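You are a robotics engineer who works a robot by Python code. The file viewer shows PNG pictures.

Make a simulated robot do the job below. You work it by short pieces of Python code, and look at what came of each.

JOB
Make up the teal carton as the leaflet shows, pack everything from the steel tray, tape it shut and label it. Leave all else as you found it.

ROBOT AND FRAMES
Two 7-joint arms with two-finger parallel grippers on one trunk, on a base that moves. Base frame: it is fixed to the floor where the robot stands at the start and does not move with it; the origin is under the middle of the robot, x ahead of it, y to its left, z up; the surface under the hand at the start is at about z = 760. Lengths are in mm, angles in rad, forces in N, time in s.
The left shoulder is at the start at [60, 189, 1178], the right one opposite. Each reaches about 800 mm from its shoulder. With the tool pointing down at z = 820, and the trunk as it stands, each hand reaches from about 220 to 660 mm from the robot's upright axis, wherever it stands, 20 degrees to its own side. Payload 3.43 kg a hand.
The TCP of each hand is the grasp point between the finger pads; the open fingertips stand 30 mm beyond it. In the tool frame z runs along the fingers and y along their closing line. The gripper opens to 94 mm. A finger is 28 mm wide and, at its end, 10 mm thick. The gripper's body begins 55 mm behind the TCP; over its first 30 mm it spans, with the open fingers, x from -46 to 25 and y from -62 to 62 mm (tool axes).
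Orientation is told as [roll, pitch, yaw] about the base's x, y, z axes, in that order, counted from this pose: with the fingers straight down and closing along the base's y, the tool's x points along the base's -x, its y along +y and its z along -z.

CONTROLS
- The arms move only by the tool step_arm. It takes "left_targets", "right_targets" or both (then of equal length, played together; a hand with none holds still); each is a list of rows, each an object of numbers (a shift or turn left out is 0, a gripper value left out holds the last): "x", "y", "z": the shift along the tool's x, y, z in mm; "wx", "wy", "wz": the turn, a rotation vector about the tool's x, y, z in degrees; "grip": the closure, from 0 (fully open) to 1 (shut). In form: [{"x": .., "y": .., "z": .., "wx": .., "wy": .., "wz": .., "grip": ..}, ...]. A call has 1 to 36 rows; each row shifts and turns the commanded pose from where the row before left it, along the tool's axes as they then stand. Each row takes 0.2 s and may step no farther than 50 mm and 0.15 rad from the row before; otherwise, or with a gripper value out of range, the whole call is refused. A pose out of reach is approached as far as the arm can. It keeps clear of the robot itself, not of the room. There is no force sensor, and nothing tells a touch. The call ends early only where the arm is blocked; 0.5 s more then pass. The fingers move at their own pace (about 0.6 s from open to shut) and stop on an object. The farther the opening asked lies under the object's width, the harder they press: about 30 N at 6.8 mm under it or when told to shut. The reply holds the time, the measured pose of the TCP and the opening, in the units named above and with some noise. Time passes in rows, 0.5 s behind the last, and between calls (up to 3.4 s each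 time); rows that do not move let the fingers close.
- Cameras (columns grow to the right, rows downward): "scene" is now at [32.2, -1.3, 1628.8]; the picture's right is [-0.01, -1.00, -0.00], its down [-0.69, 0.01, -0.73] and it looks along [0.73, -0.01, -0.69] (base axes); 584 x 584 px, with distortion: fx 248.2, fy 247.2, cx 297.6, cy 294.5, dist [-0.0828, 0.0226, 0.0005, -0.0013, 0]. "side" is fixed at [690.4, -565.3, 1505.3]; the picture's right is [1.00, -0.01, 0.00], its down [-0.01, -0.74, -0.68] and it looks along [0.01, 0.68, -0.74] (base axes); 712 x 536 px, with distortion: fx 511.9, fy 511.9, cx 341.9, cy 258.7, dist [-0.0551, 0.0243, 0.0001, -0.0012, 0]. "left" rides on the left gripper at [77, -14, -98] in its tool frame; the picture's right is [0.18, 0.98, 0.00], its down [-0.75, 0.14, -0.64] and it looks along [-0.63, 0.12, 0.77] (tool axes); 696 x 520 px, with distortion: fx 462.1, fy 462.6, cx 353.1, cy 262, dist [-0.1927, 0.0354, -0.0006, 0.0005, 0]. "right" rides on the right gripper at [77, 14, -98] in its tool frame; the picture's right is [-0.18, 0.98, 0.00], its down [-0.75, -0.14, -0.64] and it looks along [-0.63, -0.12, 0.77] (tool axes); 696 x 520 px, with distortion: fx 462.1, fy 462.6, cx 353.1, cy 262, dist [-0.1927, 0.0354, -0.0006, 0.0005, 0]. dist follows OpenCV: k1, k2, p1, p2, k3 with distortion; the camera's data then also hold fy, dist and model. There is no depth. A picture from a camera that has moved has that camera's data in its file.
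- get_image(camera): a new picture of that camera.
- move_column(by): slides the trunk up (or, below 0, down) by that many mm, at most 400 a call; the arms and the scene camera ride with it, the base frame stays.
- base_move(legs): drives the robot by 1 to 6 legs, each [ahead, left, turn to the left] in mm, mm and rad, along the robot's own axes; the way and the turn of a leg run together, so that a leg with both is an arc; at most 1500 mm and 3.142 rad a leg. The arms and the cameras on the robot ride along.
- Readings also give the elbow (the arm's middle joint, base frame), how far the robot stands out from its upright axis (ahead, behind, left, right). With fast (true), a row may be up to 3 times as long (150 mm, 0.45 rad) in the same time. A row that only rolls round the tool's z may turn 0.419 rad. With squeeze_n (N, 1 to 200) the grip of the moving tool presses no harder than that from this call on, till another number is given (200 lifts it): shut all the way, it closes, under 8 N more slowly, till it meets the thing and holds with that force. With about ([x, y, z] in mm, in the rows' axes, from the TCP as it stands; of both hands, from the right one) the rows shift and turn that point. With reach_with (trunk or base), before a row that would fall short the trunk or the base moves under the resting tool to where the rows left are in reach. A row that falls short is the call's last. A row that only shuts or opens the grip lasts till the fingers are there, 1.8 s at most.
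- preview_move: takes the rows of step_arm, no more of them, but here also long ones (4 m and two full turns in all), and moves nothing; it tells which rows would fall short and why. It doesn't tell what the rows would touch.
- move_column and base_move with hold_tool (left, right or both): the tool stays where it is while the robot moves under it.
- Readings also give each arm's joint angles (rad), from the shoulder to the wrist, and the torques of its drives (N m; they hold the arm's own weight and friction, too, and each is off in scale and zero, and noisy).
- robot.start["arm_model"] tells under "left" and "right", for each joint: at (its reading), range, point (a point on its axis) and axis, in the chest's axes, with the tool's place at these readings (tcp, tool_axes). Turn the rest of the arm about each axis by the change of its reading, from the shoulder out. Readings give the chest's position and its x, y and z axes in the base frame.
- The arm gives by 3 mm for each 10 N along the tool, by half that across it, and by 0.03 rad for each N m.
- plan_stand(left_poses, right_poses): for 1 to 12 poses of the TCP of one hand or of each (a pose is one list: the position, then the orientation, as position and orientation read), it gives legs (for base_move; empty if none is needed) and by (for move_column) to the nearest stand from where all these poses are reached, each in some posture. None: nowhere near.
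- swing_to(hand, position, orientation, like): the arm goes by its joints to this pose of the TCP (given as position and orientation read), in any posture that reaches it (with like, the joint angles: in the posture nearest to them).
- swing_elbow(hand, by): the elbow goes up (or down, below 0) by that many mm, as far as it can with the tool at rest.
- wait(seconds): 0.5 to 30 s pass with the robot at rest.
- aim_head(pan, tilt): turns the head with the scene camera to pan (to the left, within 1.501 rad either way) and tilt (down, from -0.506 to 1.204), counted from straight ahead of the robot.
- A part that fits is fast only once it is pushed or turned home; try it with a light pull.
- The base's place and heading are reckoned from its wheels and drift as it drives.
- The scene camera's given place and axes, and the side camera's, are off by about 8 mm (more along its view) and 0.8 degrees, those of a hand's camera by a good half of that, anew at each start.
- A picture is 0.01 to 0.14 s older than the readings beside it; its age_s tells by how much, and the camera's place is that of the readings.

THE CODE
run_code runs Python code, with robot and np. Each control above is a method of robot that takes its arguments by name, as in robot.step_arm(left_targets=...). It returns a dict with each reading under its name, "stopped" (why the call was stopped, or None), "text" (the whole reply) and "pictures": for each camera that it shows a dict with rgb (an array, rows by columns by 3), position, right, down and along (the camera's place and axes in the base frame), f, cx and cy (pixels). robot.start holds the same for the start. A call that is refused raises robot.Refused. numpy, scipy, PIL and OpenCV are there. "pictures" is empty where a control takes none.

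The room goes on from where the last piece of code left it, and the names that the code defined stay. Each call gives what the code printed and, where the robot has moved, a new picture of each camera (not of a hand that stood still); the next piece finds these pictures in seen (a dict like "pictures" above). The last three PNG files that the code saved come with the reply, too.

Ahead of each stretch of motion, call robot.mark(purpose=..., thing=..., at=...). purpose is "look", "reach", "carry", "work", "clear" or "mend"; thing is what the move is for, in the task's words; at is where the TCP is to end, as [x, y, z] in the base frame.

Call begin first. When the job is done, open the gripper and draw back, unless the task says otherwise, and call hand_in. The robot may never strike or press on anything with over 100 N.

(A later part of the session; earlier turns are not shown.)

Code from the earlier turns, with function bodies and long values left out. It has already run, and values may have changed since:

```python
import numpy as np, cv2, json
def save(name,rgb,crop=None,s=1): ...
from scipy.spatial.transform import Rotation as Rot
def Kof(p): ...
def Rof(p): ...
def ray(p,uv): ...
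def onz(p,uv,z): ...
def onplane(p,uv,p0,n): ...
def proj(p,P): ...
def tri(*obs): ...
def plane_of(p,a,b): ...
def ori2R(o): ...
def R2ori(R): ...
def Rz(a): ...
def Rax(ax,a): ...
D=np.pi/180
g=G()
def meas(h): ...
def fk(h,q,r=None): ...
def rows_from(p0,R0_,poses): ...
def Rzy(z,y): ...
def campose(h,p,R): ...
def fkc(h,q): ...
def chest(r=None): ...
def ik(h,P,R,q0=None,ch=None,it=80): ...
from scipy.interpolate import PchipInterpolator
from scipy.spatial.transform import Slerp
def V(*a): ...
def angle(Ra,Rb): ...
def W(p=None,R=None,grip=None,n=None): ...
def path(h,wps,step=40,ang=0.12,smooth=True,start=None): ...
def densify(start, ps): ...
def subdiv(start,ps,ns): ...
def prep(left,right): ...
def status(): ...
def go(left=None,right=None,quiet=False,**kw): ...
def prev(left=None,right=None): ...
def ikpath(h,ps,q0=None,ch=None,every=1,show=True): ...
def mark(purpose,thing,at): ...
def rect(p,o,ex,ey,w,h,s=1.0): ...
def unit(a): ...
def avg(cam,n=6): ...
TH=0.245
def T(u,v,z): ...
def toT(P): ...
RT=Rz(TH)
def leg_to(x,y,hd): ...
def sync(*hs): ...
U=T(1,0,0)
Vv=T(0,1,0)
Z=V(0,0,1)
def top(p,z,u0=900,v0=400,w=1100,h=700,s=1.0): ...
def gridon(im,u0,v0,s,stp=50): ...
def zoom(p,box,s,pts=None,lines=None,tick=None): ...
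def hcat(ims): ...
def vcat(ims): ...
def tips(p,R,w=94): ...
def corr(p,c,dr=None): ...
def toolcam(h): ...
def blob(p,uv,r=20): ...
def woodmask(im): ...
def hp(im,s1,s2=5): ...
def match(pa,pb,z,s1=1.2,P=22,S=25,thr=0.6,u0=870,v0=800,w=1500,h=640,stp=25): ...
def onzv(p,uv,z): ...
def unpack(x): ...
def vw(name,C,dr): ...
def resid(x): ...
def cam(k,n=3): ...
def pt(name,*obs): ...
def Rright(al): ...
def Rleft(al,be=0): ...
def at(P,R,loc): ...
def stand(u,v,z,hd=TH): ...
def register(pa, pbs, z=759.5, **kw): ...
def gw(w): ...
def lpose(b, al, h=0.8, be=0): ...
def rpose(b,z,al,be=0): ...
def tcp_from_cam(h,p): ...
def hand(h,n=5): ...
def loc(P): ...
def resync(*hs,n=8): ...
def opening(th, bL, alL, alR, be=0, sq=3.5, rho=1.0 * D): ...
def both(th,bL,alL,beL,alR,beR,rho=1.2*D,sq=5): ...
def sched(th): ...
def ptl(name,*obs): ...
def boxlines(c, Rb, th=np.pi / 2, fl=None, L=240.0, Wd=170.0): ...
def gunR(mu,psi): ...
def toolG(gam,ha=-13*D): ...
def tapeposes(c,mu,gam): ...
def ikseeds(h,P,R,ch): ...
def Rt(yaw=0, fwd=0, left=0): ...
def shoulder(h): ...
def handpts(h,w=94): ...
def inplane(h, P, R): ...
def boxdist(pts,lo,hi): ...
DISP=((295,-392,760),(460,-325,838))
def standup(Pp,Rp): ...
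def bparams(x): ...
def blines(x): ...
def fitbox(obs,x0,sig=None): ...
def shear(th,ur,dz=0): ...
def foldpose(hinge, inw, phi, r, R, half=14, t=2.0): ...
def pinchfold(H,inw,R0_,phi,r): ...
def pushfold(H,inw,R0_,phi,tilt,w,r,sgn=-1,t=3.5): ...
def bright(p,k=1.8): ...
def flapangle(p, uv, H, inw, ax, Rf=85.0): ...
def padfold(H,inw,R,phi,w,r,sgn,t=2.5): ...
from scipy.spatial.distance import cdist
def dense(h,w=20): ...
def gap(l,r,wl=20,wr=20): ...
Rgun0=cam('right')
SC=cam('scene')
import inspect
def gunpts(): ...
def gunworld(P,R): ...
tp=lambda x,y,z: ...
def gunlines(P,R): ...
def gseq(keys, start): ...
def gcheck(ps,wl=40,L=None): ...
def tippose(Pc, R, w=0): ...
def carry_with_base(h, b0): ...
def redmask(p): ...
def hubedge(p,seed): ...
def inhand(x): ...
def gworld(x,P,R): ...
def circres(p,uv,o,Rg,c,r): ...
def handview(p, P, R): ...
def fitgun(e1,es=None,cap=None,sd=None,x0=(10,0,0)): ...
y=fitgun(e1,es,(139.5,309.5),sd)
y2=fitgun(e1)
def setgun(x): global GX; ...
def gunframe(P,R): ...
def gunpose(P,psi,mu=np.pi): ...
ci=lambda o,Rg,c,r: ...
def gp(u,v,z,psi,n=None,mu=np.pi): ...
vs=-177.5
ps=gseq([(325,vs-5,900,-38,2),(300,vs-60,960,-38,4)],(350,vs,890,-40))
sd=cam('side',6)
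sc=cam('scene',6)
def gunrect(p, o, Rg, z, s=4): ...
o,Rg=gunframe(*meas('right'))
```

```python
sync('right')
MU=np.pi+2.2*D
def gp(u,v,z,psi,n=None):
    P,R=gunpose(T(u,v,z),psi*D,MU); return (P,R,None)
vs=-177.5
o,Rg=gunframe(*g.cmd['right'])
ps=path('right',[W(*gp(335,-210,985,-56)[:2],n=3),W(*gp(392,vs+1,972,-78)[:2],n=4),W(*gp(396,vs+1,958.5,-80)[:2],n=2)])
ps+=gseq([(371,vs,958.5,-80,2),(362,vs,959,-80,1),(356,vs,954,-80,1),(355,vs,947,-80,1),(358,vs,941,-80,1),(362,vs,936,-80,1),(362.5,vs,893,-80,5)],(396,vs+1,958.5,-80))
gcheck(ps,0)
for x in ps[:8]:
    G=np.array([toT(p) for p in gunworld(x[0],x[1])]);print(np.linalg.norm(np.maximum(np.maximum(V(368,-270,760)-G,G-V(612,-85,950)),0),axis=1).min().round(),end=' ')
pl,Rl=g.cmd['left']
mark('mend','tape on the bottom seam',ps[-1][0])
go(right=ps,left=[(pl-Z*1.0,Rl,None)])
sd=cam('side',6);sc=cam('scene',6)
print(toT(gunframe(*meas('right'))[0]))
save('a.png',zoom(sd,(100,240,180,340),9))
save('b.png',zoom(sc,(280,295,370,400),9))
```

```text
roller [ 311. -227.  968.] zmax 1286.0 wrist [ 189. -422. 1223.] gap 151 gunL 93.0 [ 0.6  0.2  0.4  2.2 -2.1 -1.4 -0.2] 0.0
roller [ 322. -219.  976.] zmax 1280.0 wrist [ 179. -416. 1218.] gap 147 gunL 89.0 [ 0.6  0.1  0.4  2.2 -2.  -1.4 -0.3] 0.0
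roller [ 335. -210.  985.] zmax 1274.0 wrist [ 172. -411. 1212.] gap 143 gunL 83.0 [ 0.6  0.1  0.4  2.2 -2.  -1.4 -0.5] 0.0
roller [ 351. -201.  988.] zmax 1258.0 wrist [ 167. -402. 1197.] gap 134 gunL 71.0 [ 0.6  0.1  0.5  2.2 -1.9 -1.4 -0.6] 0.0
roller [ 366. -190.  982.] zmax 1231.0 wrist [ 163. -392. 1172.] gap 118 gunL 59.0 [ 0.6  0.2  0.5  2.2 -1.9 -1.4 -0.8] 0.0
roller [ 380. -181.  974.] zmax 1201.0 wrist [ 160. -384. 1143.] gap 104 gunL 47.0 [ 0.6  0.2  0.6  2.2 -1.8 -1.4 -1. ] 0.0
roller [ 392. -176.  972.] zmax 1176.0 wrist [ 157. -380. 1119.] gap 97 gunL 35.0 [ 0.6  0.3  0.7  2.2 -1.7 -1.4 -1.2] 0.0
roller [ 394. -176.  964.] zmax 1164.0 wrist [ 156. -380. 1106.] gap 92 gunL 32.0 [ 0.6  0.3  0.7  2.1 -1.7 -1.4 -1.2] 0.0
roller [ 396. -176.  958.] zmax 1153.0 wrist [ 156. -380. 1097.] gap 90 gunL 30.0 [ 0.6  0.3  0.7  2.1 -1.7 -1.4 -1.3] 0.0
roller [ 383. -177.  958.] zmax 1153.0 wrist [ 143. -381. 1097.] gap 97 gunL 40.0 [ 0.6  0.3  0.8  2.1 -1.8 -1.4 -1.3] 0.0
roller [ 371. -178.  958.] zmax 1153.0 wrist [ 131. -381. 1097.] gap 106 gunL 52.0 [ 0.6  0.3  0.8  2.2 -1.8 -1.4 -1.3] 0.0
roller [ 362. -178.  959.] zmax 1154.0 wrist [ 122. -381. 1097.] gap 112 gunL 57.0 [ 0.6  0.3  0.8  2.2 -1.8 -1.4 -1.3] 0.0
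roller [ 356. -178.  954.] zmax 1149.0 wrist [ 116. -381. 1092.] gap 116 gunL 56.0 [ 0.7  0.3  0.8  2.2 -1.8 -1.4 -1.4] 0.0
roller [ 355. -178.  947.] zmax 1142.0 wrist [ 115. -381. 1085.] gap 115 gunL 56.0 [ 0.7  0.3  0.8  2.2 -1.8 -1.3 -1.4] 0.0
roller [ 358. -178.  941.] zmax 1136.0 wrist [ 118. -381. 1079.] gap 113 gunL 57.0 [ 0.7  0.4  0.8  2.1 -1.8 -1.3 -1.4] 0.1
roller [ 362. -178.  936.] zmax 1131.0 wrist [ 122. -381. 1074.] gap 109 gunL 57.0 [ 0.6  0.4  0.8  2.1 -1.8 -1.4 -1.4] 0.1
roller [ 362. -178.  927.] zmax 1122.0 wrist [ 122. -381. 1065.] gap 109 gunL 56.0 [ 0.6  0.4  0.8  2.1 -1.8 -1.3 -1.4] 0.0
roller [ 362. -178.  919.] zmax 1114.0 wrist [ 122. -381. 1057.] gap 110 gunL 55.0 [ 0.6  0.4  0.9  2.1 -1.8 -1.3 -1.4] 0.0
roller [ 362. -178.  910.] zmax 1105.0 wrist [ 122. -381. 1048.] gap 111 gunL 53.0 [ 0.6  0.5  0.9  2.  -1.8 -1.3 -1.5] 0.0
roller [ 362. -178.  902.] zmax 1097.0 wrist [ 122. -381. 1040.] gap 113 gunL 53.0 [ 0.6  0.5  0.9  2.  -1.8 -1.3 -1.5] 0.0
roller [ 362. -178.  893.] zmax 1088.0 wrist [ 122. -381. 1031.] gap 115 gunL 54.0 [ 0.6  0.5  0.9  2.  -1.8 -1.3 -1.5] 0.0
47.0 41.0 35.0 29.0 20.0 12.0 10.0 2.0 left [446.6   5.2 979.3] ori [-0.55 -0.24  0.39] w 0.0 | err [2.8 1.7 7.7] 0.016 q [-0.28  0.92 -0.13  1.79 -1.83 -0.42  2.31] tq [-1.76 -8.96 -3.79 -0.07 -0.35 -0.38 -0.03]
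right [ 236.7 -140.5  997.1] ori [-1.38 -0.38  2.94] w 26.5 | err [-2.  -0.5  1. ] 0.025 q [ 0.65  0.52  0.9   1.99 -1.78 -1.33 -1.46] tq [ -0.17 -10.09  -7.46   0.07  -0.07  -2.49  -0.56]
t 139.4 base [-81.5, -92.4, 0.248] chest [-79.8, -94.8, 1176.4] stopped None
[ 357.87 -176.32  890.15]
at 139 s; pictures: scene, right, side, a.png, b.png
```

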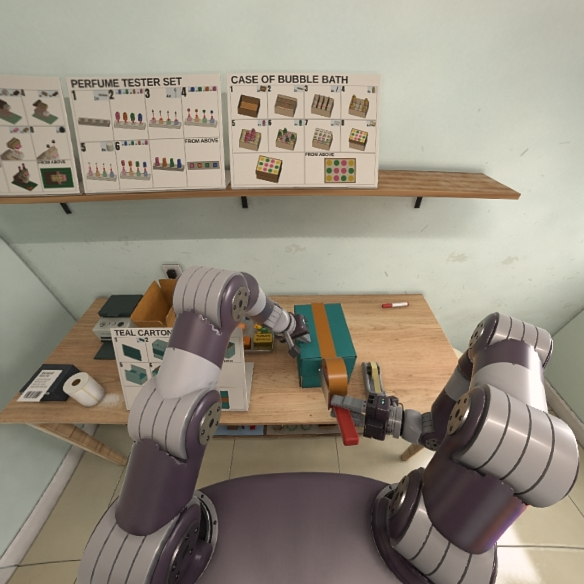

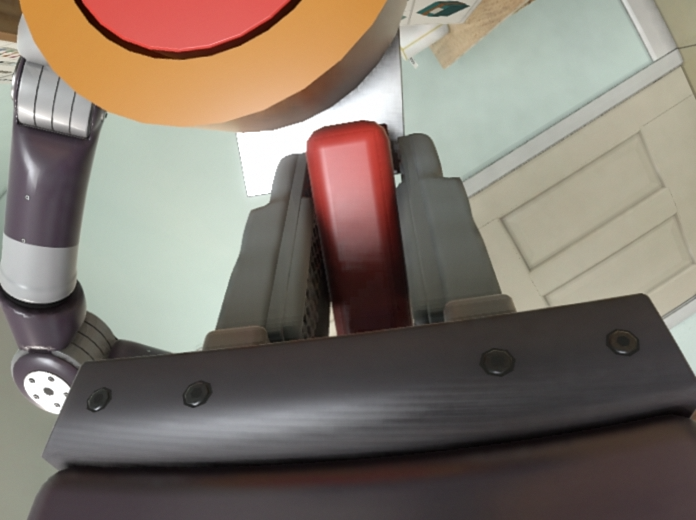

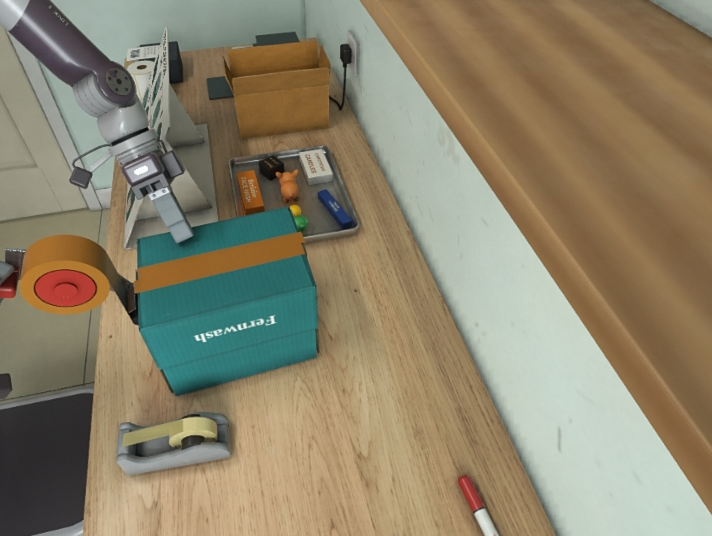

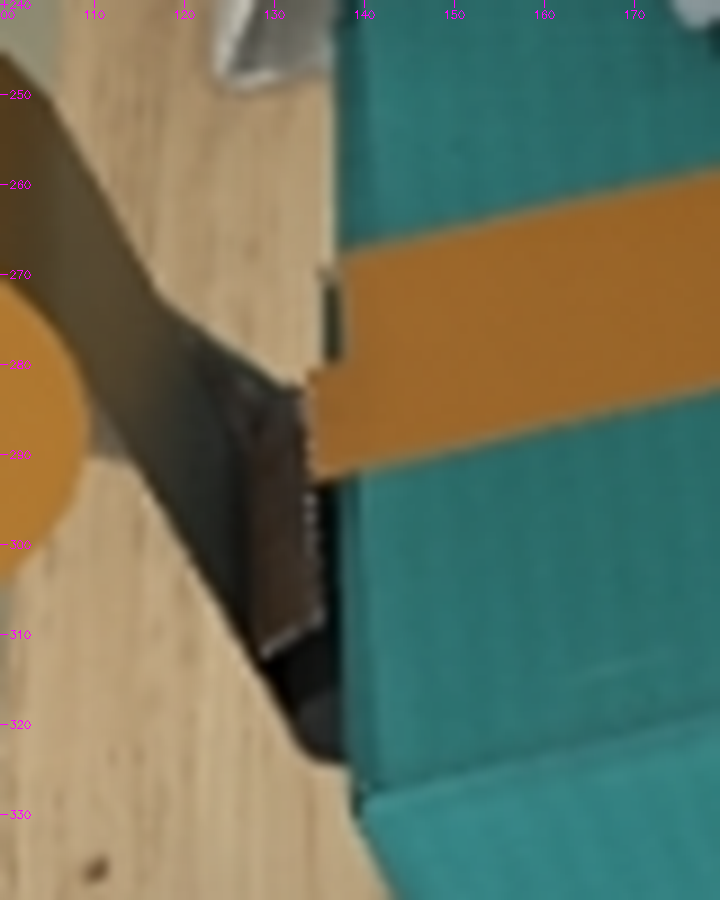

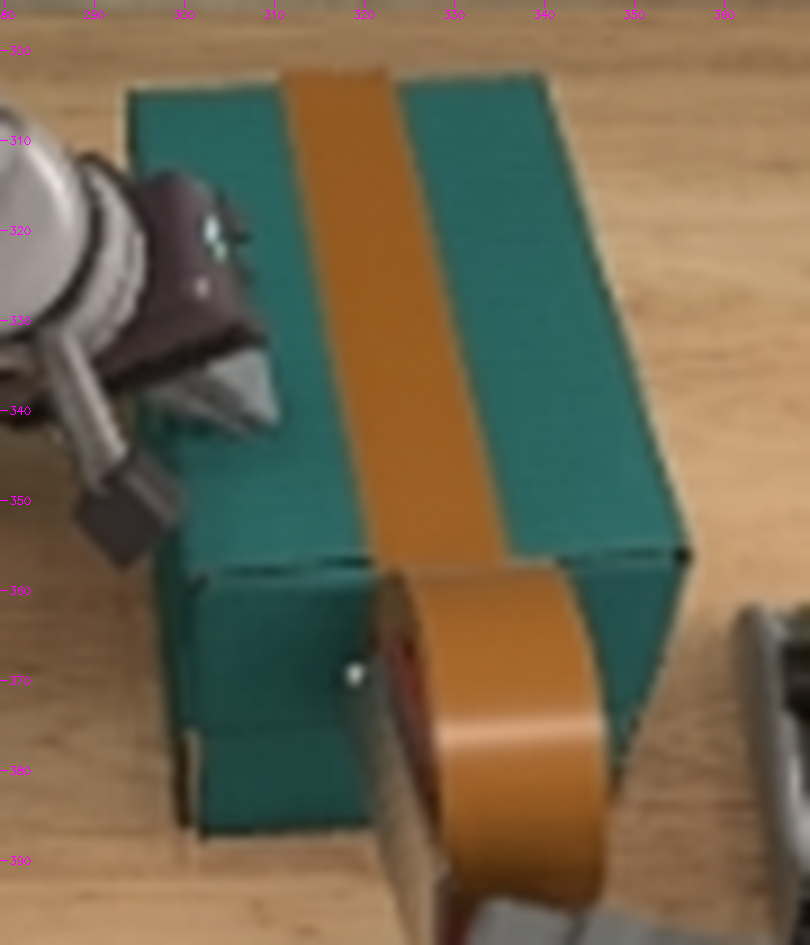

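```python
ps=gseq([(360.5,vs,891,-64,2),(357.5,vs,891,-51,2)],(362.5,vs,893,-80))
mark('work','cut the tape',ps[-1][0])
go(right=ps,quiet=True)
ps=gseq([(335,vs-4,897,-49,2),(310,vs-85,955,-45,4)],(357.5,vs,891,-51))
mark('clear','tape gun',ps[-1][0])
go(right=ps)
sd=cam('side',6);sc=cam('scene',6)
save('b.png',zoom(sc,(280,295,370,400),9))
```

```text
left [446.5   5.  979.3] ori [-0.55 -0.24  0.39] w 0.0 | err [2.7 1.5 7.7] 0.015 q [-0.28  0.92 -0.13  1.79 -1.83 -0.42  2.31] tq [-1.34 -8.74 -3.71 -0.41 -0.49 -0.24  0.05]
right [ 292.7 -213.3 1134.5] ori [-0.95 -0.87  2.67] w 26.5 | err [-1.2 -3.   0.2] 0.006 q [ 0.73  0.24  0.37  2.08 -2.18 -1.43 -0.2 ] tq [-0.59 -8.4  -8.92 -3.09  1.04 -2.06 -0.25]
t 142.2 base [-81.5, -92.4, 0.248] chest [-81.2, -95.5, 1176.6] stopped None
at 142 s; pictures: scene, right, side, b.png
```

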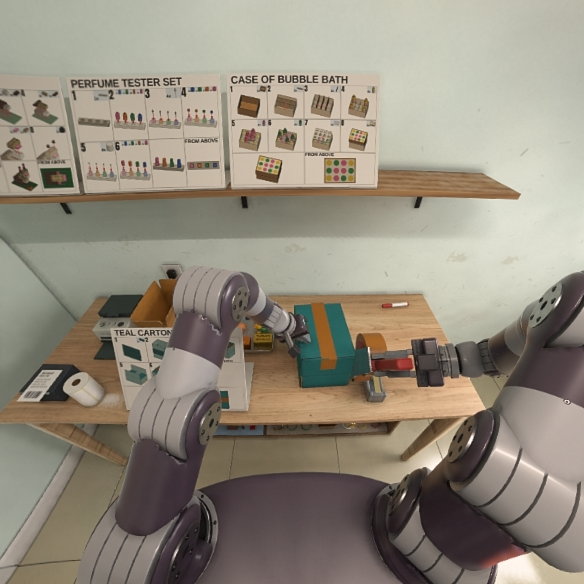

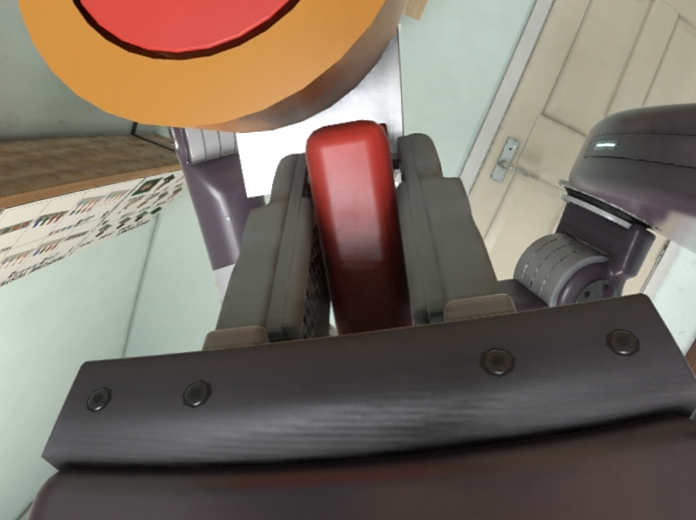

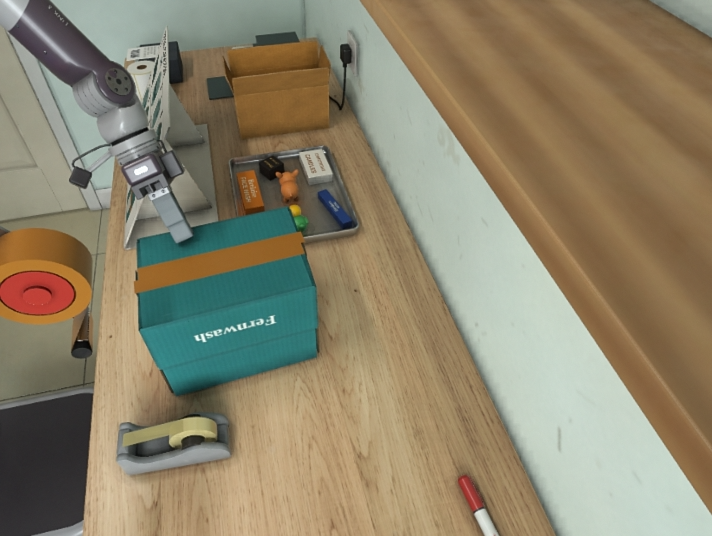

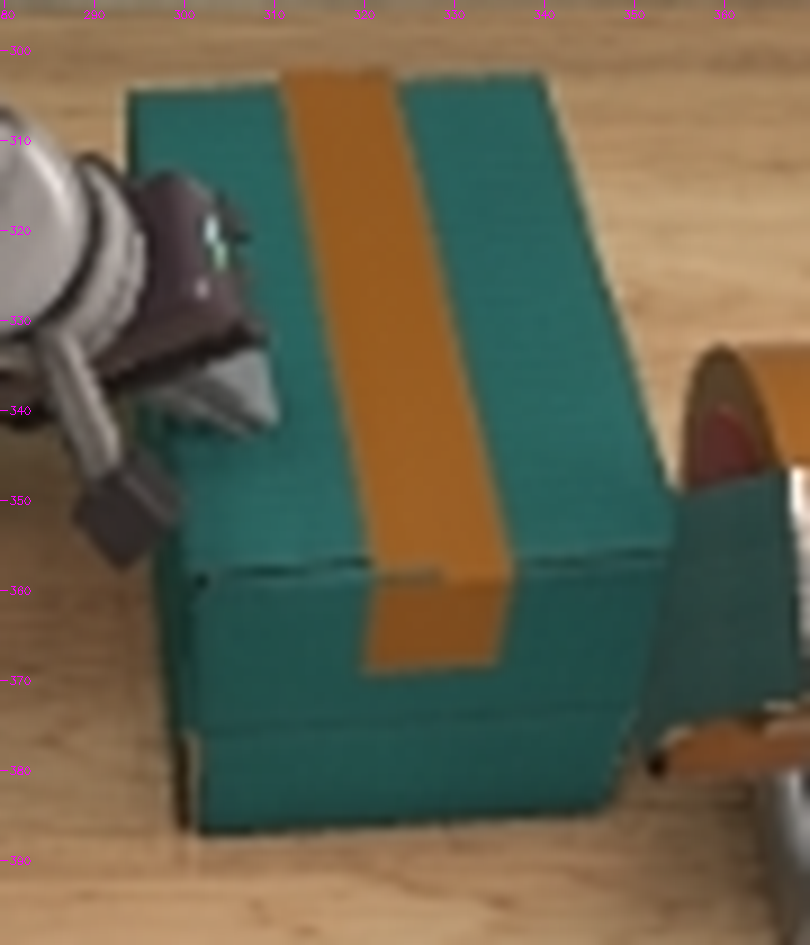

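```python
rr=cam('right');P,R=meas('right');hv=handview(rr,P,R);e1=hubedge(hv,(180,25))[::6]
y3=fitgun(e1);print('before',y2[:3])
setgun(y[:3]+(y3[:3]-y2[:3])*0.7);print(GX)
def gunrest(o=T(611,-630,787.5),Rg=RT):
    o_,Rt_=inhand(GX);R=Rg@Rt_.T;return o-R@o_,R
Pd,Rd=gunrest();print(toT(Pd))
p0,Rr0=g.cmd['right'];S=Slerp([0,1],Rot.from_matrix([Rr0,Rd]))
psd=path('right',[W(T(330,-440,1030),S(0.5).as_matrix(),n=8),W(Pd+Z*45,Rd,n=8),W(Pd+Z*8,Rd,n=2),W(Pd-Z*0.5,Rd,n=2)])
out=ikpath('right',psd,every=3)
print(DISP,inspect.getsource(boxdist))
for x in psd[::2]:
    G=np.array([toT(p) for p in gunworld(x[0],x[1])])
    d=np.linalg.norm(np.maximum(np.maximum(V(368,-270,760)-G,G-V(612,-85,950)),0),axis=1).min()
    d2=np.linalg.norm(np.maximum(np.maximum(V(295,-392,760)-G,G-V(460,-325,838)),0),axis=1).min()
    print(toT(x[0]).round(),toT(gunframe(x[0],x[1])[0]).round(),'zmin',G[:,2].min().round(),'box',d.round(),'disp',d2.round())
prev(right=psd)
```

```text
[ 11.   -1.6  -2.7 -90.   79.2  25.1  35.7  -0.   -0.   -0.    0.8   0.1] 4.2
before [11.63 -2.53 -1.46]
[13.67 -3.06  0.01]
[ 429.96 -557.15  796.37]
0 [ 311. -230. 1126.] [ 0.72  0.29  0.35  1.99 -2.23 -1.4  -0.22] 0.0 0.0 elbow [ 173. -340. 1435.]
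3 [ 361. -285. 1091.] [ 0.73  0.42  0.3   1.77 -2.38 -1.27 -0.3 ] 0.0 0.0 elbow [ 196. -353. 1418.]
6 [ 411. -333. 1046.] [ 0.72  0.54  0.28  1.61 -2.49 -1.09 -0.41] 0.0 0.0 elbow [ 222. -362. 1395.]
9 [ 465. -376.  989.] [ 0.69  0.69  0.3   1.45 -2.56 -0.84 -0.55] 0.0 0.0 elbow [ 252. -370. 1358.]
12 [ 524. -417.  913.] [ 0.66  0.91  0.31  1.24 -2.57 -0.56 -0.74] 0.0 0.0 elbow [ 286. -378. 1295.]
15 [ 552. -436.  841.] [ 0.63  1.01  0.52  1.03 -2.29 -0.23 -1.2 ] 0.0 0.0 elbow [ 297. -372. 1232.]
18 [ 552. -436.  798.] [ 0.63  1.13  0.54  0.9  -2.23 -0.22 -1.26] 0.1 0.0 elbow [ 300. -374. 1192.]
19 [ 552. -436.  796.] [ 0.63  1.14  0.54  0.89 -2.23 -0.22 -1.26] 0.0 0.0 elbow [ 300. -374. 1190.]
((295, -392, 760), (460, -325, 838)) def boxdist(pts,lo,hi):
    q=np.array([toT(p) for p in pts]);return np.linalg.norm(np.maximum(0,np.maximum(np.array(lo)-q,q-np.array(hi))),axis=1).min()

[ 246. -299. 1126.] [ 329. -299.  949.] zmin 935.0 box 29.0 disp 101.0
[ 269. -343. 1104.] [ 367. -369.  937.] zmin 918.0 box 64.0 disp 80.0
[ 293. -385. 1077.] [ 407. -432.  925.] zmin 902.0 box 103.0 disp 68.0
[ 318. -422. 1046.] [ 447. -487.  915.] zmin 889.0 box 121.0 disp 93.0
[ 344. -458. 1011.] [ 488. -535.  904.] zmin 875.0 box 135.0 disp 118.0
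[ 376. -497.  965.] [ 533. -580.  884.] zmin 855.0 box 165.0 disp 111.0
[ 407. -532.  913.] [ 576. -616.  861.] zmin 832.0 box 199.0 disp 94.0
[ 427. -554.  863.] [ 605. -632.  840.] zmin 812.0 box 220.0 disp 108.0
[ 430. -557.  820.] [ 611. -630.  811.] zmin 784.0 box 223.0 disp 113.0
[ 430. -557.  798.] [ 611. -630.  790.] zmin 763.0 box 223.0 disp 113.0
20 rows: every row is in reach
at 142 s; pictures: scene, side
```

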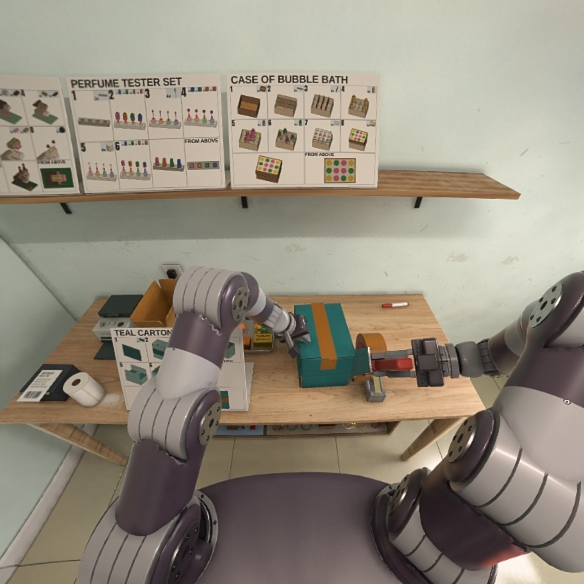

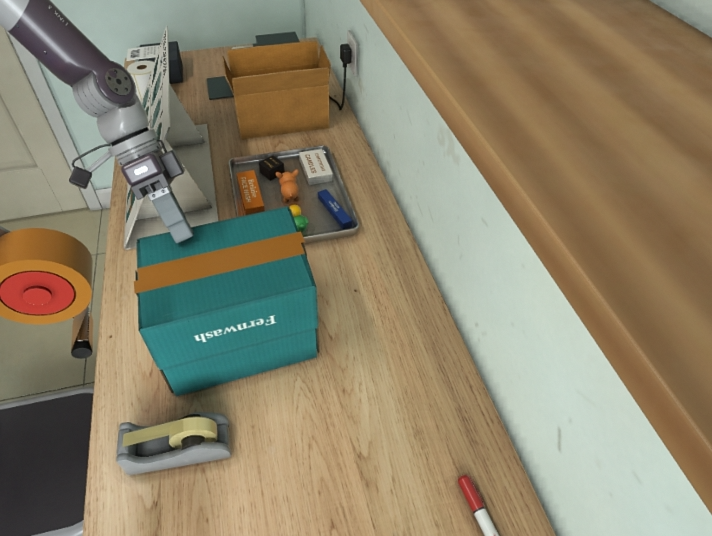

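```python
def sqpose(h,c,Rc,beta,half=86.5,press=0.0,z0=55.,r=4.0):
    # carton frame: x along the long wall, y to the left, z up at the start (taped side up), origin c = centre of the taped face
    s=1 if h=='left' else -1;n=V(0,s,0)              # outward normal of the wall
    zt=-n*np.cos(beta)-V(0,0,1)*np.sin(beta)          # tool z
    xt=n*np.sin(beta)-V(0,0,1)*np.cos(beta)           # camera side: below at the start
    R=np.array([xt,np.cross(zt,xt),zt]).T
    a=14-r
    if beta>=0: k=V(0,0,-z0-r*(0.9-beta))+n*(half+r-press);P=k-zt*(30-r)+xt*a
    else: k=V(0,0,-z0-r*(0.9-beta)-2*a)+n*(half+r-press);P=k-zt*(30-r)-xt*a
    return c+Rc@P,Rc@R
def flipkeys(c0,yaw0,c1,yaw1,mid,b0=55,b1=-48):
    # axis point (70 under the taped face), turn, tilt
    A0=c0-Z*70;A1=c1+Z*70
    K=[(0,A0,0,b0),(3,A0+Z*75,0,b0),(8,(A0+mid)/2+Z*70,35,38),(14,mid,90,12),(20,mid+(A1-mid)*0.12,145,-8),(25,mid+(A1-mid)*0.45,178,-33),(29,A1+Z*35,180,b1),(32,A1,180,b1)]
    t=[k[0] for k in K];f=PchipInterpolator(t,[np.r_[k[1],k[2],k[3],yaw0+(yaw1-yaw0)*min(1,max(0,(k[0]-3)/22))] for k in K])
    out=[]
    for i in range(0,t[-1]+1):
        x=f(i);Rc=RT@Rz(x[5]*D)@Rax((0,1,0),-x[3]*D);out.append((x[:3]+Rc@V(0,0,70),Rc,x[4]*D))
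    return out
LEAF=np.array([T(435,v,1009) for v in np.linspace(103,540,12)]+[T(435-(1009-z)*0.55,103-(1009-z)*0.08,z) for z in(980,950,900,850)])
def armclear(pts,P,R,h,w):
    H=np.vstack([P+dense(h,w)@R.T]);d1=cdist(H,LEAF).min()
    F=np.linspace(pts[3],pts[5],12);return min(d1,cdist(F,LEAF).min()-58)
KF=flipkeys(T(491,-172,948),4.0,T(515,-190,760),0,T(505,-190,1085))
for bu,bv in[(130,-110),(100,-130)]:
  ch=stand(bu,bv,1178);print(bu,bv)
  for h in('left','right'):
    s=1 if h=='left' else -1
    q=np.array([-0.3*s,0.4,0.5,2.0,-1.9,-1.0,0.3]) if h=='right' else np.array(g.r['left_joint angles'])
    for i,(c,Rc,b) in enumerate(KF):
        P,R=sqpose(h,c,Rc,b);q,e,a,pts=ik(h,P,R,q,ch,it=200 if i==0 else 80)
        if i%4==0 or e>2: print(h,i,toT(P).round(),q.round(2),round(e,1),round(a,2),'wr',toT(pts[5]).round(),'el',toT(pts[3]).round(),round(armclear(pts,P,R,h,70)))
```

```text
130 -110
left 0 [483. -59. 909.] [-0.07  0.7   0.35  2.11 -1.4  -0.61 -0.03] 0.0 0.0 wr [ 475.   59. 1077.] el [ 446.   61. 1348.] 32
left 4 [ 482.  -59. 1006.] [-0.06  0.45  0.17  2.31 -1.66 -0.62  0.28] 0.0 0.0 wr [ 467.   61. 1172.] el [ 379.   67. 1430.] 30
left 8 [ 479.  -65. 1070.] [ 0.07  0.2   0.44  2.42 -1.2  -1.01 -0.64] 0.1 0.0 wr [ 398.   93. 1173.] el [ 343.   89. 1440.] 43
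left 12 [ 487.  -71. 1084.] [ 0.18  0.36  0.67  2.18 -1.36 -1.47 -1.33] 0.0 0.0 wr [ 411.  119. 1107.] el [ 395.  116. 1380.] 44
left 16 [ 498.  -73. 1079.] [ 0.18  0.5   0.72  1.86 -1.63 -1.6  -1.83] 0.0 0.0 wr [ 475.  131. 1073.] el [ 422.  121. 1341.] 18
left 20 [ 506.  -72. 1057.] [ 0.16  0.51  0.73  1.67 -1.81 -1.51 -2.3 ] 0.0 0.0 wr [ 519.  131. 1080.] el [ 425.  116. 1335.] 53
left 24 [ 510.  -72. 1005.] [ 0.09  0.39  0.81  1.66 -1.85 -1.14 -2.73] 0.0 0.0 wr [ 518.  109. 1102.] el [ 408.   99. 1352.] 63
left 28 [514. -74. 910.] [-0.04  0.49  0.88  1.57 -1.75 -0.78 -2.84] 0.0 0.0 wr [ 515.   67. 1059.] el [ 425.   70. 1317.] 43
left 32 [515. -75. 855.] [-0.05  0.65  0.93  1.42 -1.68 -0.74 -2.93] 0.0 0.0 wr [ 515.   63. 1007.] el [ 443.   66. 1270.] 28
right 0 [ 499. -285.  909.] [ 0.32  0.64  0.52  1.81 -2.16 -0.69  0.25] 0.0 0.0 wr [ 507. -403. 1077.] el [ 430. -378. 1337.] 362
right 4 [ 498. -286. 1006.] [ 0.34  0.39  0.4   1.97 -2.28 -0.82  0.41] 0.0 0.0 wr [ 499. -408. 1172.] el [ 376. -364. 1411.] 363
right 8 [ 492. -299. 1070.] [ 0.6   0.24  0.55  2.04 -1.96 -1.14 -0.39] 0.0 0.0 wr [ 428. -464. 1173.] el [ 332. -398. 1420.] 373
right 12 [ 497. -307. 1084.] [ 0.69  0.45  0.66  1.81 -1.97 -1.55 -1.05] 0.0 0.0 wr [ 437. -502. 1107.] el [ 363. -442. 1363.] 382
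right 16 [ 505. -307. 1079.] [ 0.61  0.62  0.67  1.53 -2.09 -1.76 -1.63] 0.0 0.0 wr [ 493. -512. 1073.] el [ 396. -445. 1319.] 387
right 20 [ 510. -308. 1057.] [ 0.56  0.63  0.7   1.38 -2.22 -1.72 -2.18] 0.0 0.0 wr [ 529. -510. 1080.] el [ 406. -434. 1311.] 389
right 24 [ 510. -308. 1005.] [ 0.52  0.47  0.82  1.42 -2.28 -1.34 -2.67] 0.0 0.0 wr [ 518. -489. 1102.] el [ 391. -415. 1332.] 379
right 28 [ 514. -306.  910.] [ 0.43  0.51  0.92  1.39 -2.25 -0.93 -2.77] 0.0 0.0 wr [ 515. -447. 1059.] el [ 407. -398. 1304.] 380
right 32 [ 515. -305.  855.] [ 0.41  0.67  0.95  1.27 -2.2  -0.86 -2.83] 0.0 0.0 wr [ 515. -443. 1007.] el [ 422. -402. 1260.] 385
100 -130
left 0 [483. -59. 909.] [-0.    0.77  0.26  2.05 -1.59 -0.61  0.11] 0.0 0.0 wr [ 475.   59. 1077.] el [ 423.   59. 1345.] 32
left 4 [ 482.  -59. 1006.] [ 0.01  0.52  0.12  2.23 -1.82 -0.65  0.39] 0.0 0.0 wr [ 467.   61. 1172.] el [ 360.   60. 1423.] 30
left 8 [ 479.  -65. 1070.] [ 0.14  0.3   0.35  2.36 -1.32 -1.   -0.57] 0.1 0.0 wr [ 398.   93. 1173.] el [ 327.   83. 1436.] 43
left 12 [ 487.  -71. 1084.] [ 0.23  0.47  0.53  2.14 -1.42 -1.46 -1.25] 0.0 0.0 wr [ 411.  119. 1107.] el [ 376.  110. 1378.] 44
left 16 [ 498.  -73. 1079.] [ 0.22  0.63  0.55  1.83 -1.67 -1.61 -1.76] 0.0 0.0 wr [ 475.  131. 1073.] el [ 405.  115. 1336.] 18
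left 20 [ 506.  -72. 1057.] [ 0.2   0.65  0.56  1.64 -1.85 -1.54 -2.24] 0.0 0.0 wr [ 519.  131. 1080.] el [ 410.  109. 1329.] 53
left 24 [ 510.  -72. 1005.] [ 0.14  0.54  0.62  1.65 -1.91 -1.17 -2.69] 0.0 0.0 wr [ 518.  109. 1102.] el [ 397.   92. 1346.] 63
left 28 [514. -74. 910.] [ 0.02  0.63  0.69  1.57 -1.85 -0.8  -2.79] 0.0 0.0 wr [ 515.   67. 1059.] el [ 415.   65. 1313.] 43
left 32 [515. -75. 855.] [ 0.01  0.78  0.72  1.45 -1.78 -0.75 -2.87] 0.0 0.0 wr [ 515.   63. 1007.] el [ 431.   62. 1266.] 28
right 0 [ 499. -285.  909.] [ 0.24  0.69  0.47  1.74 -2.15 -0.71  0.35] 0.0 0.0 wr [ 507. -403. 1077.] el [ 412. -380. 1331.] 362
right 4 [ 498. -286. 1006.] [ 0.25  0.45  0.38  1.89 -2.26 -0.84  0.5 ] 0.0 0.0 wr [ 499. -408. 1172.] el [ 361. -371. 1404.] 363
right 8 [ 492. -299. 1070.] [ 0.49  0.27  0.54  1.98 -1.88 -1.12 -0.34] 0.0 0.0 wr [ 428. -464. 1173.] el [ 318. -405. 1416.] 373
right 12 [ 497. -307. 1084.] [ 0.58  0.46  0.65  1.76 -1.87 -1.53 -1.01] 0.0 0.0 wr [ 437. -502. 1107.] el [ 350. -445. 1359.] 382
right 16 [ 505. -307. 1079.] [ 0.52  0.64  0.66  1.47 -2.   -1.76 -1.57] 0.0 0.0 wr [ 493. -512. 1073.] el [ 381. -448. 1313.] 387
right 20 [ 510. -308. 1057.] [ 0.48  0.67  0.69  1.3  -2.14 -1.72 -2.12] 0.0 0.0 wr [ 529. -510. 1080.] el [ 390. -438. 1303.] 389
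right 24 [ 510. -308. 1005.] [ 0.44  0.51  0.81  1.34 -2.22 -1.35 -2.6 ] 0.0 0.0 wr [ 518. -489. 1102.] el [ 375. -421. 1324.] 379
right 28 [ 514. -306.  910.] [ 0.35  0.56  0.9   1.3  -2.22 -0.95 -2.69] 0.0 0.0 wr [ 515. -447. 1059.] el [ 390. -402. 1297.] 380
right 32 [ 515. -305.  855.] [ 0.33  0.72  0.92  1.19 -2.18 -0.88 -2.75] 0.0 0.0 wr [ 515. -443. 1007.] el [ 405. -404. 1253.] 385
at 142 s; pictures: none, as the robot has not moved
```

```python
b=g.r['robot x, y, heading'];bT=toT(V(b[0],b[1],0));print(bT)
BST=V(115,-130,0);dB=RT@(BST-bT)
KF=flipkeys(T(491,-172,948),4.0,T(515,-200,760),0,T(510,-215,1095))
PLs,RLs=sqpose('left',*KF[0]);PRs,RRs=sqpose('right',*KF[0])
PLpre=PLs+Z*135+Vv*10-dB;PRpre=PRs+Z*110-Vv*25-dB
pl,Rl=g.cmd['left']
psl=path('left',[W(pl+Z*30,Rl,n=2),W(pl+Z*65-U*25+Vv*10,Slerp([0,1],Rot.from_matrix([Rl,RLs]))(0.25).as_matrix(),gw(64),n=5),W(PLpre,RLs,n=13)])
o=ikpath('left',psl,every=3)
print([round(armclear(oo[3],x[0],x[1],'left',64)) for oo,x in zip(o,psl)])
print([round(gap(a,b_,64,26)) for a,b_ in zip(psl,psd)])
print([round(boxdist(x[0]+dense('left',64)@x[1].T,(368,-270,760),(612,-85,946))) for x in psl])
prev(left=psl,right=psd)
```

```text
[-101.48  -69.87    0.  ]
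0 [444.   4. 988.] [-0.29  0.91 -0.14  1.78 -1.93 -0.43  2.41] 0.0 0.0 elbow [ 188.   92. 1365.]
3 [ 438.    4. 1021.] [-0.28  0.84 -0.16  1.82 -2.02 -0.48  2.35] 0.0 0.0 elbow [ 172.   96. 1385.]
6 [ 417.    7. 1037.] [-0.26  0.77 -0.15  1.89 -1.99 -0.53  2.08] 0.0 0.0 elbow [ 158.  102. 1401.]
9 [ 392.   14. 1040.] [-0.22  0.71 -0.13  1.97 -1.95 -0.58  1.73] 0.0 0.0 elbow [ 148.  109. 1411.]
12 [ 360.   27. 1042.] [-0.17  0.64 -0.1   2.06 -1.94 -0.62  1.4 ] 0.0 0.0 elbow [ 135.  119. 1422.]
15 [ 320.   45. 1043.] [-0.1   0.57 -0.07  2.16 -1.96 -0.66  1.07] 0.0 0.0 elbow [ 118.  131. 1433.]
18 [ 273.   67. 1044.] [-0.01  0.49 -0.03  2.28 -2.02 -0.69  0.74] 0.0 0.0 elbow [  98.  145. 1445.]
19 [ 256.   76. 1044.] [ 0.03  0.46 -0.02  2.31 -2.05 -0.7   0.63] 0.0 0.0 elbow [  90.  149. 1449.]
[125, 130, 132, 135, 137, 139, 138, 136, 133, 131, 128, 126, 124, 123, 123, 125, 127, 132, 138, 142]
[185, 194, 216, 221, 224, 232, 246, 262, 283, 303, 322, 346, 372, 397, 409, 407, 420, 436, 454, 469]
[3, 6, 16, 25, 34, 40, 44, 46, 49, 53, 57, 61, 66, 71, 77, 84, 90, 98, 109, 121]
20 rows: every row is in reach
at 142 s; pictures: scene, side
```

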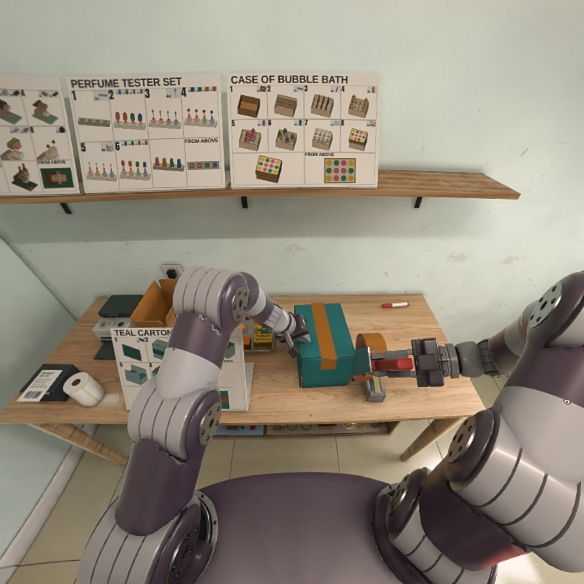

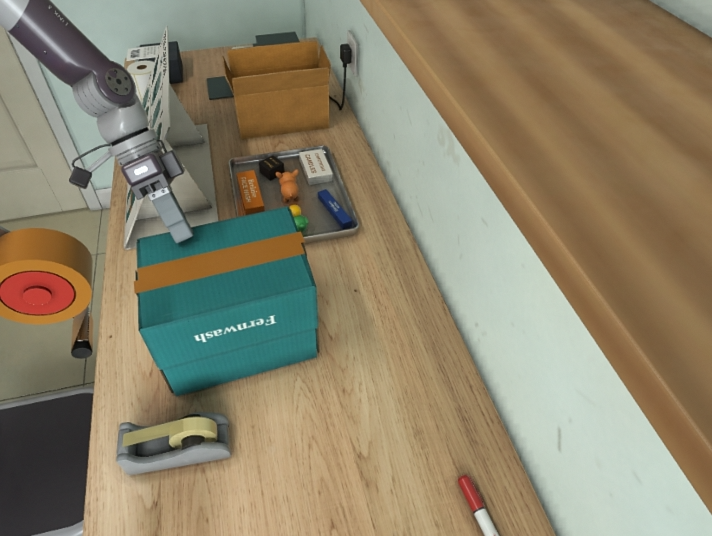

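```python
mark('carry','tape gun',Pd)
go(left=psl,right=psd)
sd=cam('side',4);sc=cam('scene',6)
print(toT(gunframe(*meas('right'))[0]))
save('a.png',hcat([top(SC,812,u0=700,v0=-430,w=280,h=420,s=2) if False else top(sc,812,u0=700,v0=-430,w=280,h=420,s=2)]))
```

```text
left [ 258.3   77.2 1044.6] ori [ 0.02 -0.61 -1.26] w 63.8 | err [2.4 1.4 0.8] 0.015 q [ 0.04  0.41  0.04  2.29 -2.03 -0.7   0.61] tq [-0.51 -8.75 -6.43 -2.96  0.15 -0.42 -0.01]
right [ 552.4 -433.3  796. ] ori [-0.    0.47 -3.12] w 26.5 | err [0.1 2.9 0.1] 0.009 q [ 0.64  1.11  0.6   0.87 -2.18 -0.22 -1.31] tq [  0.43 -13.97  -9.29  -3.17   0.11  -0.22  -0.02]
t 146.6 base [-81.5, -92.4, 0.248] chest [-81.3, -95.1, 1176.7] stopped None
[ 612.15 -626.59  788.47]
at 147 s; pictures: scene, right, left, side, a.png
```

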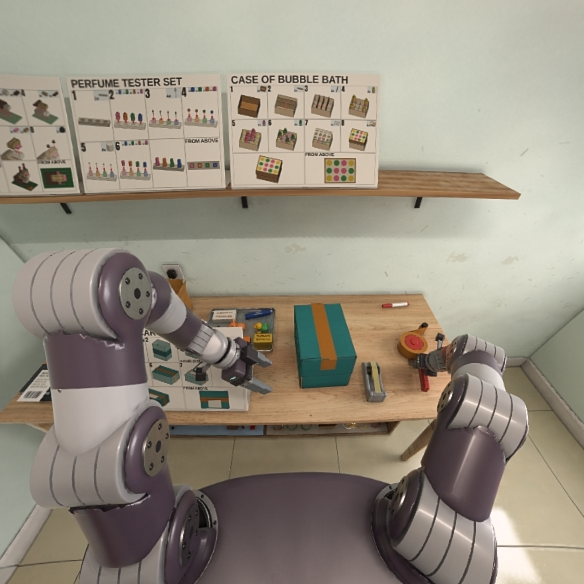

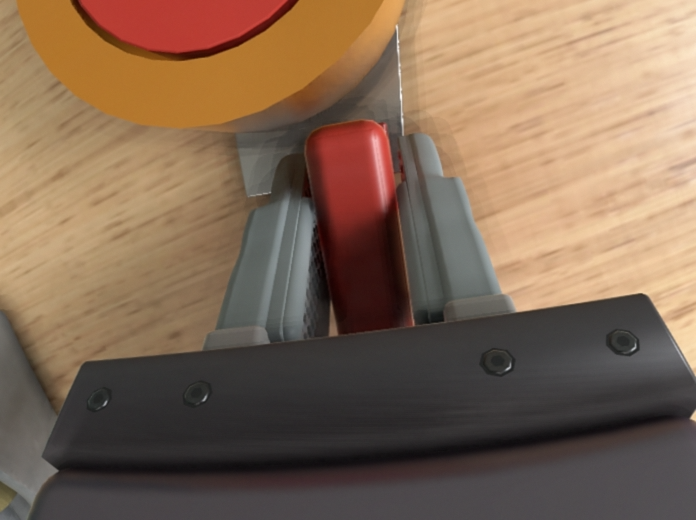

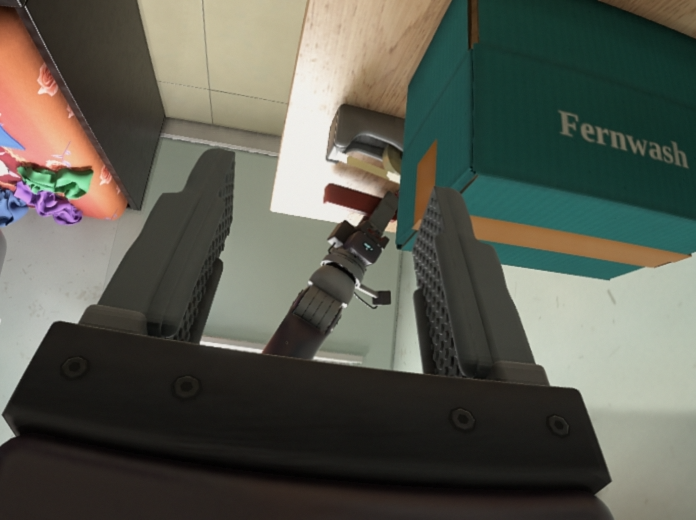

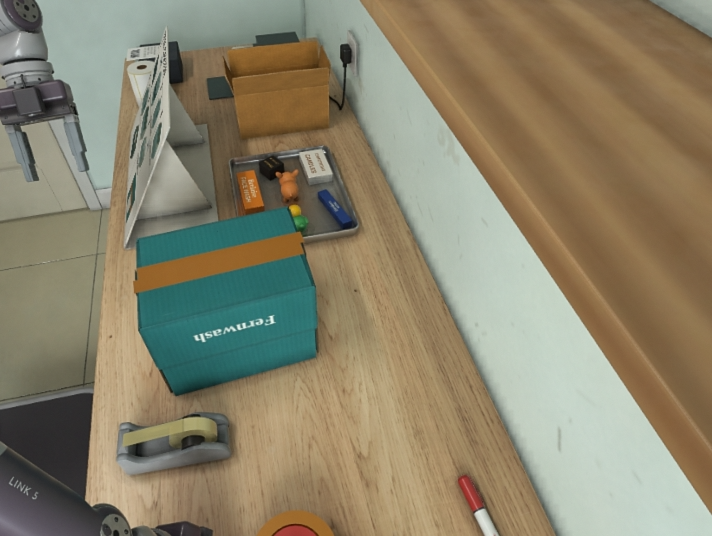

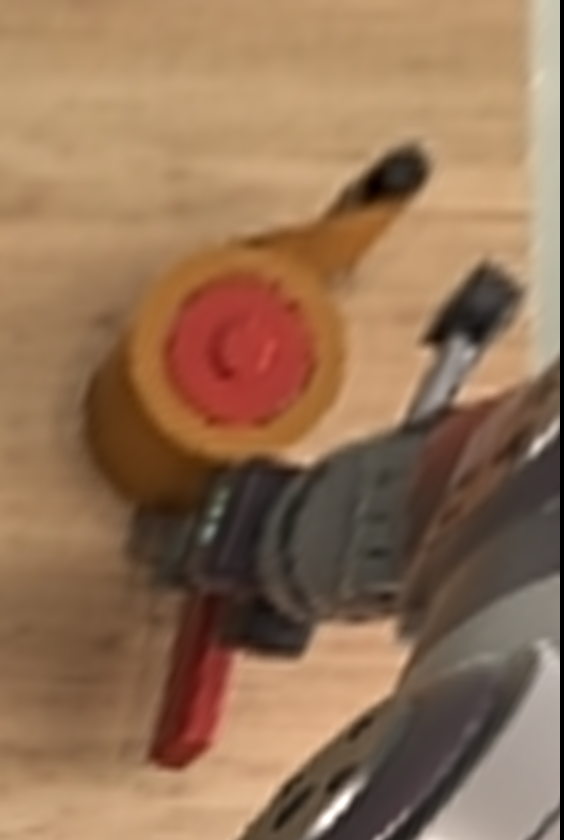

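```python
Pd,Rd=g.cmd['right']
S=Slerp([0,1],Rot.from_matrix([Rd,RRs]))
psr=[(Pd,Rd,gw(64))]+path('right',[W(Pd-Rd[:,2]*20+Z*35,Rd,n=2),W(T(370,-470,950),S(0.4).as_matrix(),n=6),W(PRpre,RRs,n=8)])
o=ikpath('right',psr,every=4)
print([round(boxdist(x[0]+dense('right',64)@x[1].T,(368,-270,760),(612,-85,950))) for x in psr],[round(boxdist(x[0]+dense('right',64)@x[1].T,*DISP)) for x in psr])
mark('clear','tape gun',PRpre)
go(right=psr[:1],quiet=True);Rgun5=cam('right')
go(right=psr[1:])
```

```text
0 [ 552. -436.  796.] [ 0.63  1.15  0.54  0.89 -2.23 -0.22 -1.26] 0.0 0.0 elbow [ 300. -374. 1190.]
4 [ 526. -425.  889.] [ 0.62  0.97  0.24  1.37 -2.62 -0.3  -0.7 ] 0.0 0.0 elbow [ 295. -368. 1291.]
8 [ 473. -366.  950.] [ 0.55  0.8   0.14  1.59 -2.83 -0.56 -0.07] 0.0 0.0 elbow [ 274. -340. 1353.]
12 [ 410. -286.  992.] [ 0.47  0.65  0.13  1.76 -2.71 -0.79  0.31] 0.0 0.0 elbow [ 251. -313. 1390.]
16 [ 335. -174. 1019.] [ 0.32  0.5   0.19  2.02 -2.36 -0.86  0.54] 0.0 0.0 elbow [ 226. -276. 1417.]
[220, 222, 222, 216, 205, 191, 176, 163, 153, 136, 115, 93, 71, 54, 48, 44, 55] [103, 105, 110, 115, 106, 98, 92, 91, 95, 103, 109, 112, 115, 125, 136, 152, 170]
left [ 258.8   77.3 1044.6] ori [ 0.01 -0.61 -1.26] w 63.8 | err [2.9 1.5 0.8] 0.01 q [ 0.04  0.41  0.04  2.29 -2.04 -0.7   0.62] tq [-0.16 -9.02 -5.99 -2.63  0.26 -0.39 -0.03]
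right [ 330.4 -173.7 1020.1] ori [ 0.01 -0.61  1.88] w 64.6 | err [-4.3  0.5  1.3] 0.009 q [ 0.32  0.45  0.24  2.02 -2.37 -0.86  0.55] tq [ 0.38 -9.58 -8.45 -2.96  0.43 -0.83 -0.06]
t 150.9 base [-81.5, -92.4, 0.248] chest [-80.8, -94.7, 1175.9] stopped None
at 151 s; pictures: scene, right, side
```

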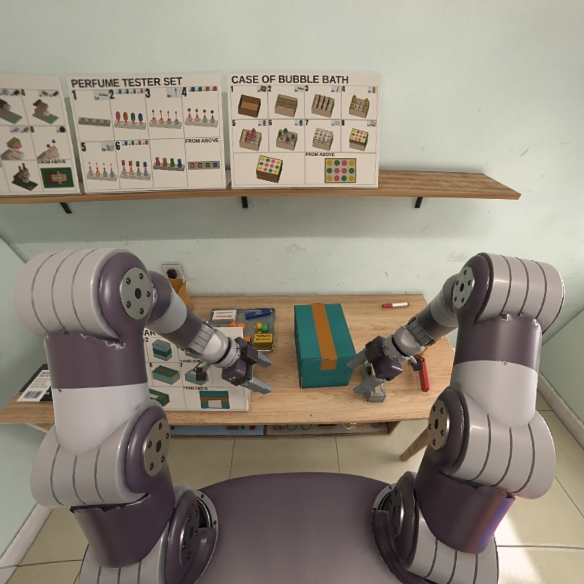

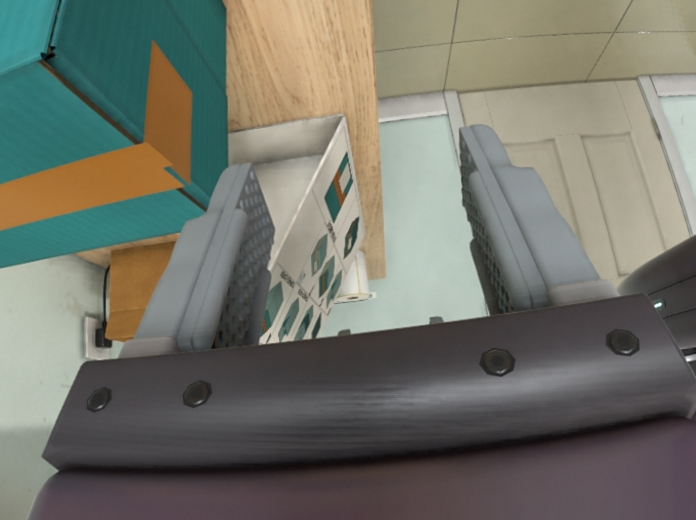

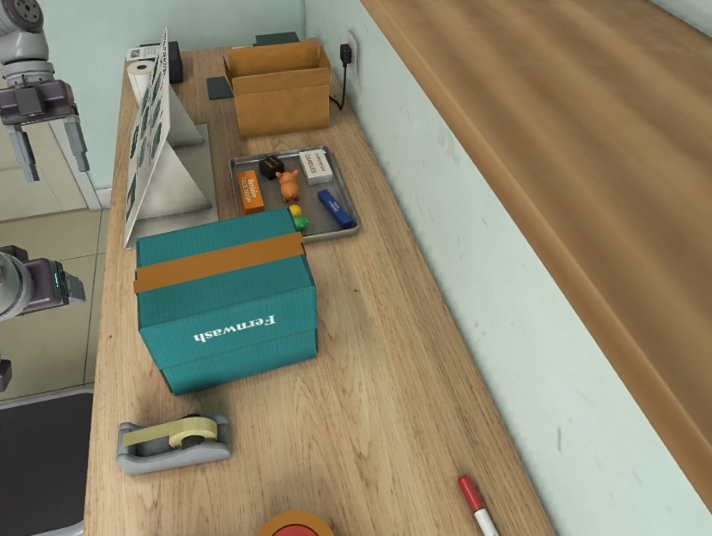

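```python
L=meas('left');Rr=meas('right')
cl=[cdist(L[0]+dB*f+dense('left',64)@L[1].T,LEAF).min().round() for f in np.linspace(0,1,11)];print(cl)
cr=[round(boxdist(Rr[0]+dB*f+dense('right',64)@Rr[1].T,(368,-270,760),(612,-85,950))) for f in np.linspace(0,1,11)];print(cr)
if min(cl)>20 and min(cr)>20:
    tb=T(*BST);mark('reach','teal carton',L[0]+dB)
    g.r=robot.base_move(legs=[leg_to(tb[0],tb[1],TH)]);print(g.r['stopped'])
    resync();status()
    sd=cam('side',6);sc=cam('scene',6);ll=cam('left');rr=cam('right')
```

```text
[np.float64(140.0), np.float64(128.0), np.float64(114.0), np.float64(103.0), np.float64(96.0), np.float64(84.0), np.float64(68.0), np.float64(56.0), np.float64(52.0), np.float64(54.0), np.float64(55.0)]
[59, 45, 37, 37, 37, 37, 38, 39, 41, 44, 48]
None
left [ 474.4   69.4 1045.9] ori [ 0.01 -0.61 -1.26] w 63.8 | err [0.4 1.6 0.4] 0.001 q [ 0.04  0.41  0.04  2.29 -2.04 -0.7   0.62] tq [-0.35 -8.78 -6.09 -3.11  0.21 -0.35  0.02]
right [ 545.4 -181.8 1020.3] ori [ 0.01 -0.61  1.89] w 64.6 | err [ 0.7  0.4 -0.1] 0.003 q [ 0.32  0.45  0.24  2.02 -2.37 -0.86  0.55] tq [-0.08 -9.45 -8.35 -2.94  0.4  -0.73  0.04]
t 153.2 base [130.3, -99.0, 0.256] chest [136.5, -102.8, 1175.1] stopped None
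at 153 s; pictures: scene, right, left, side
```

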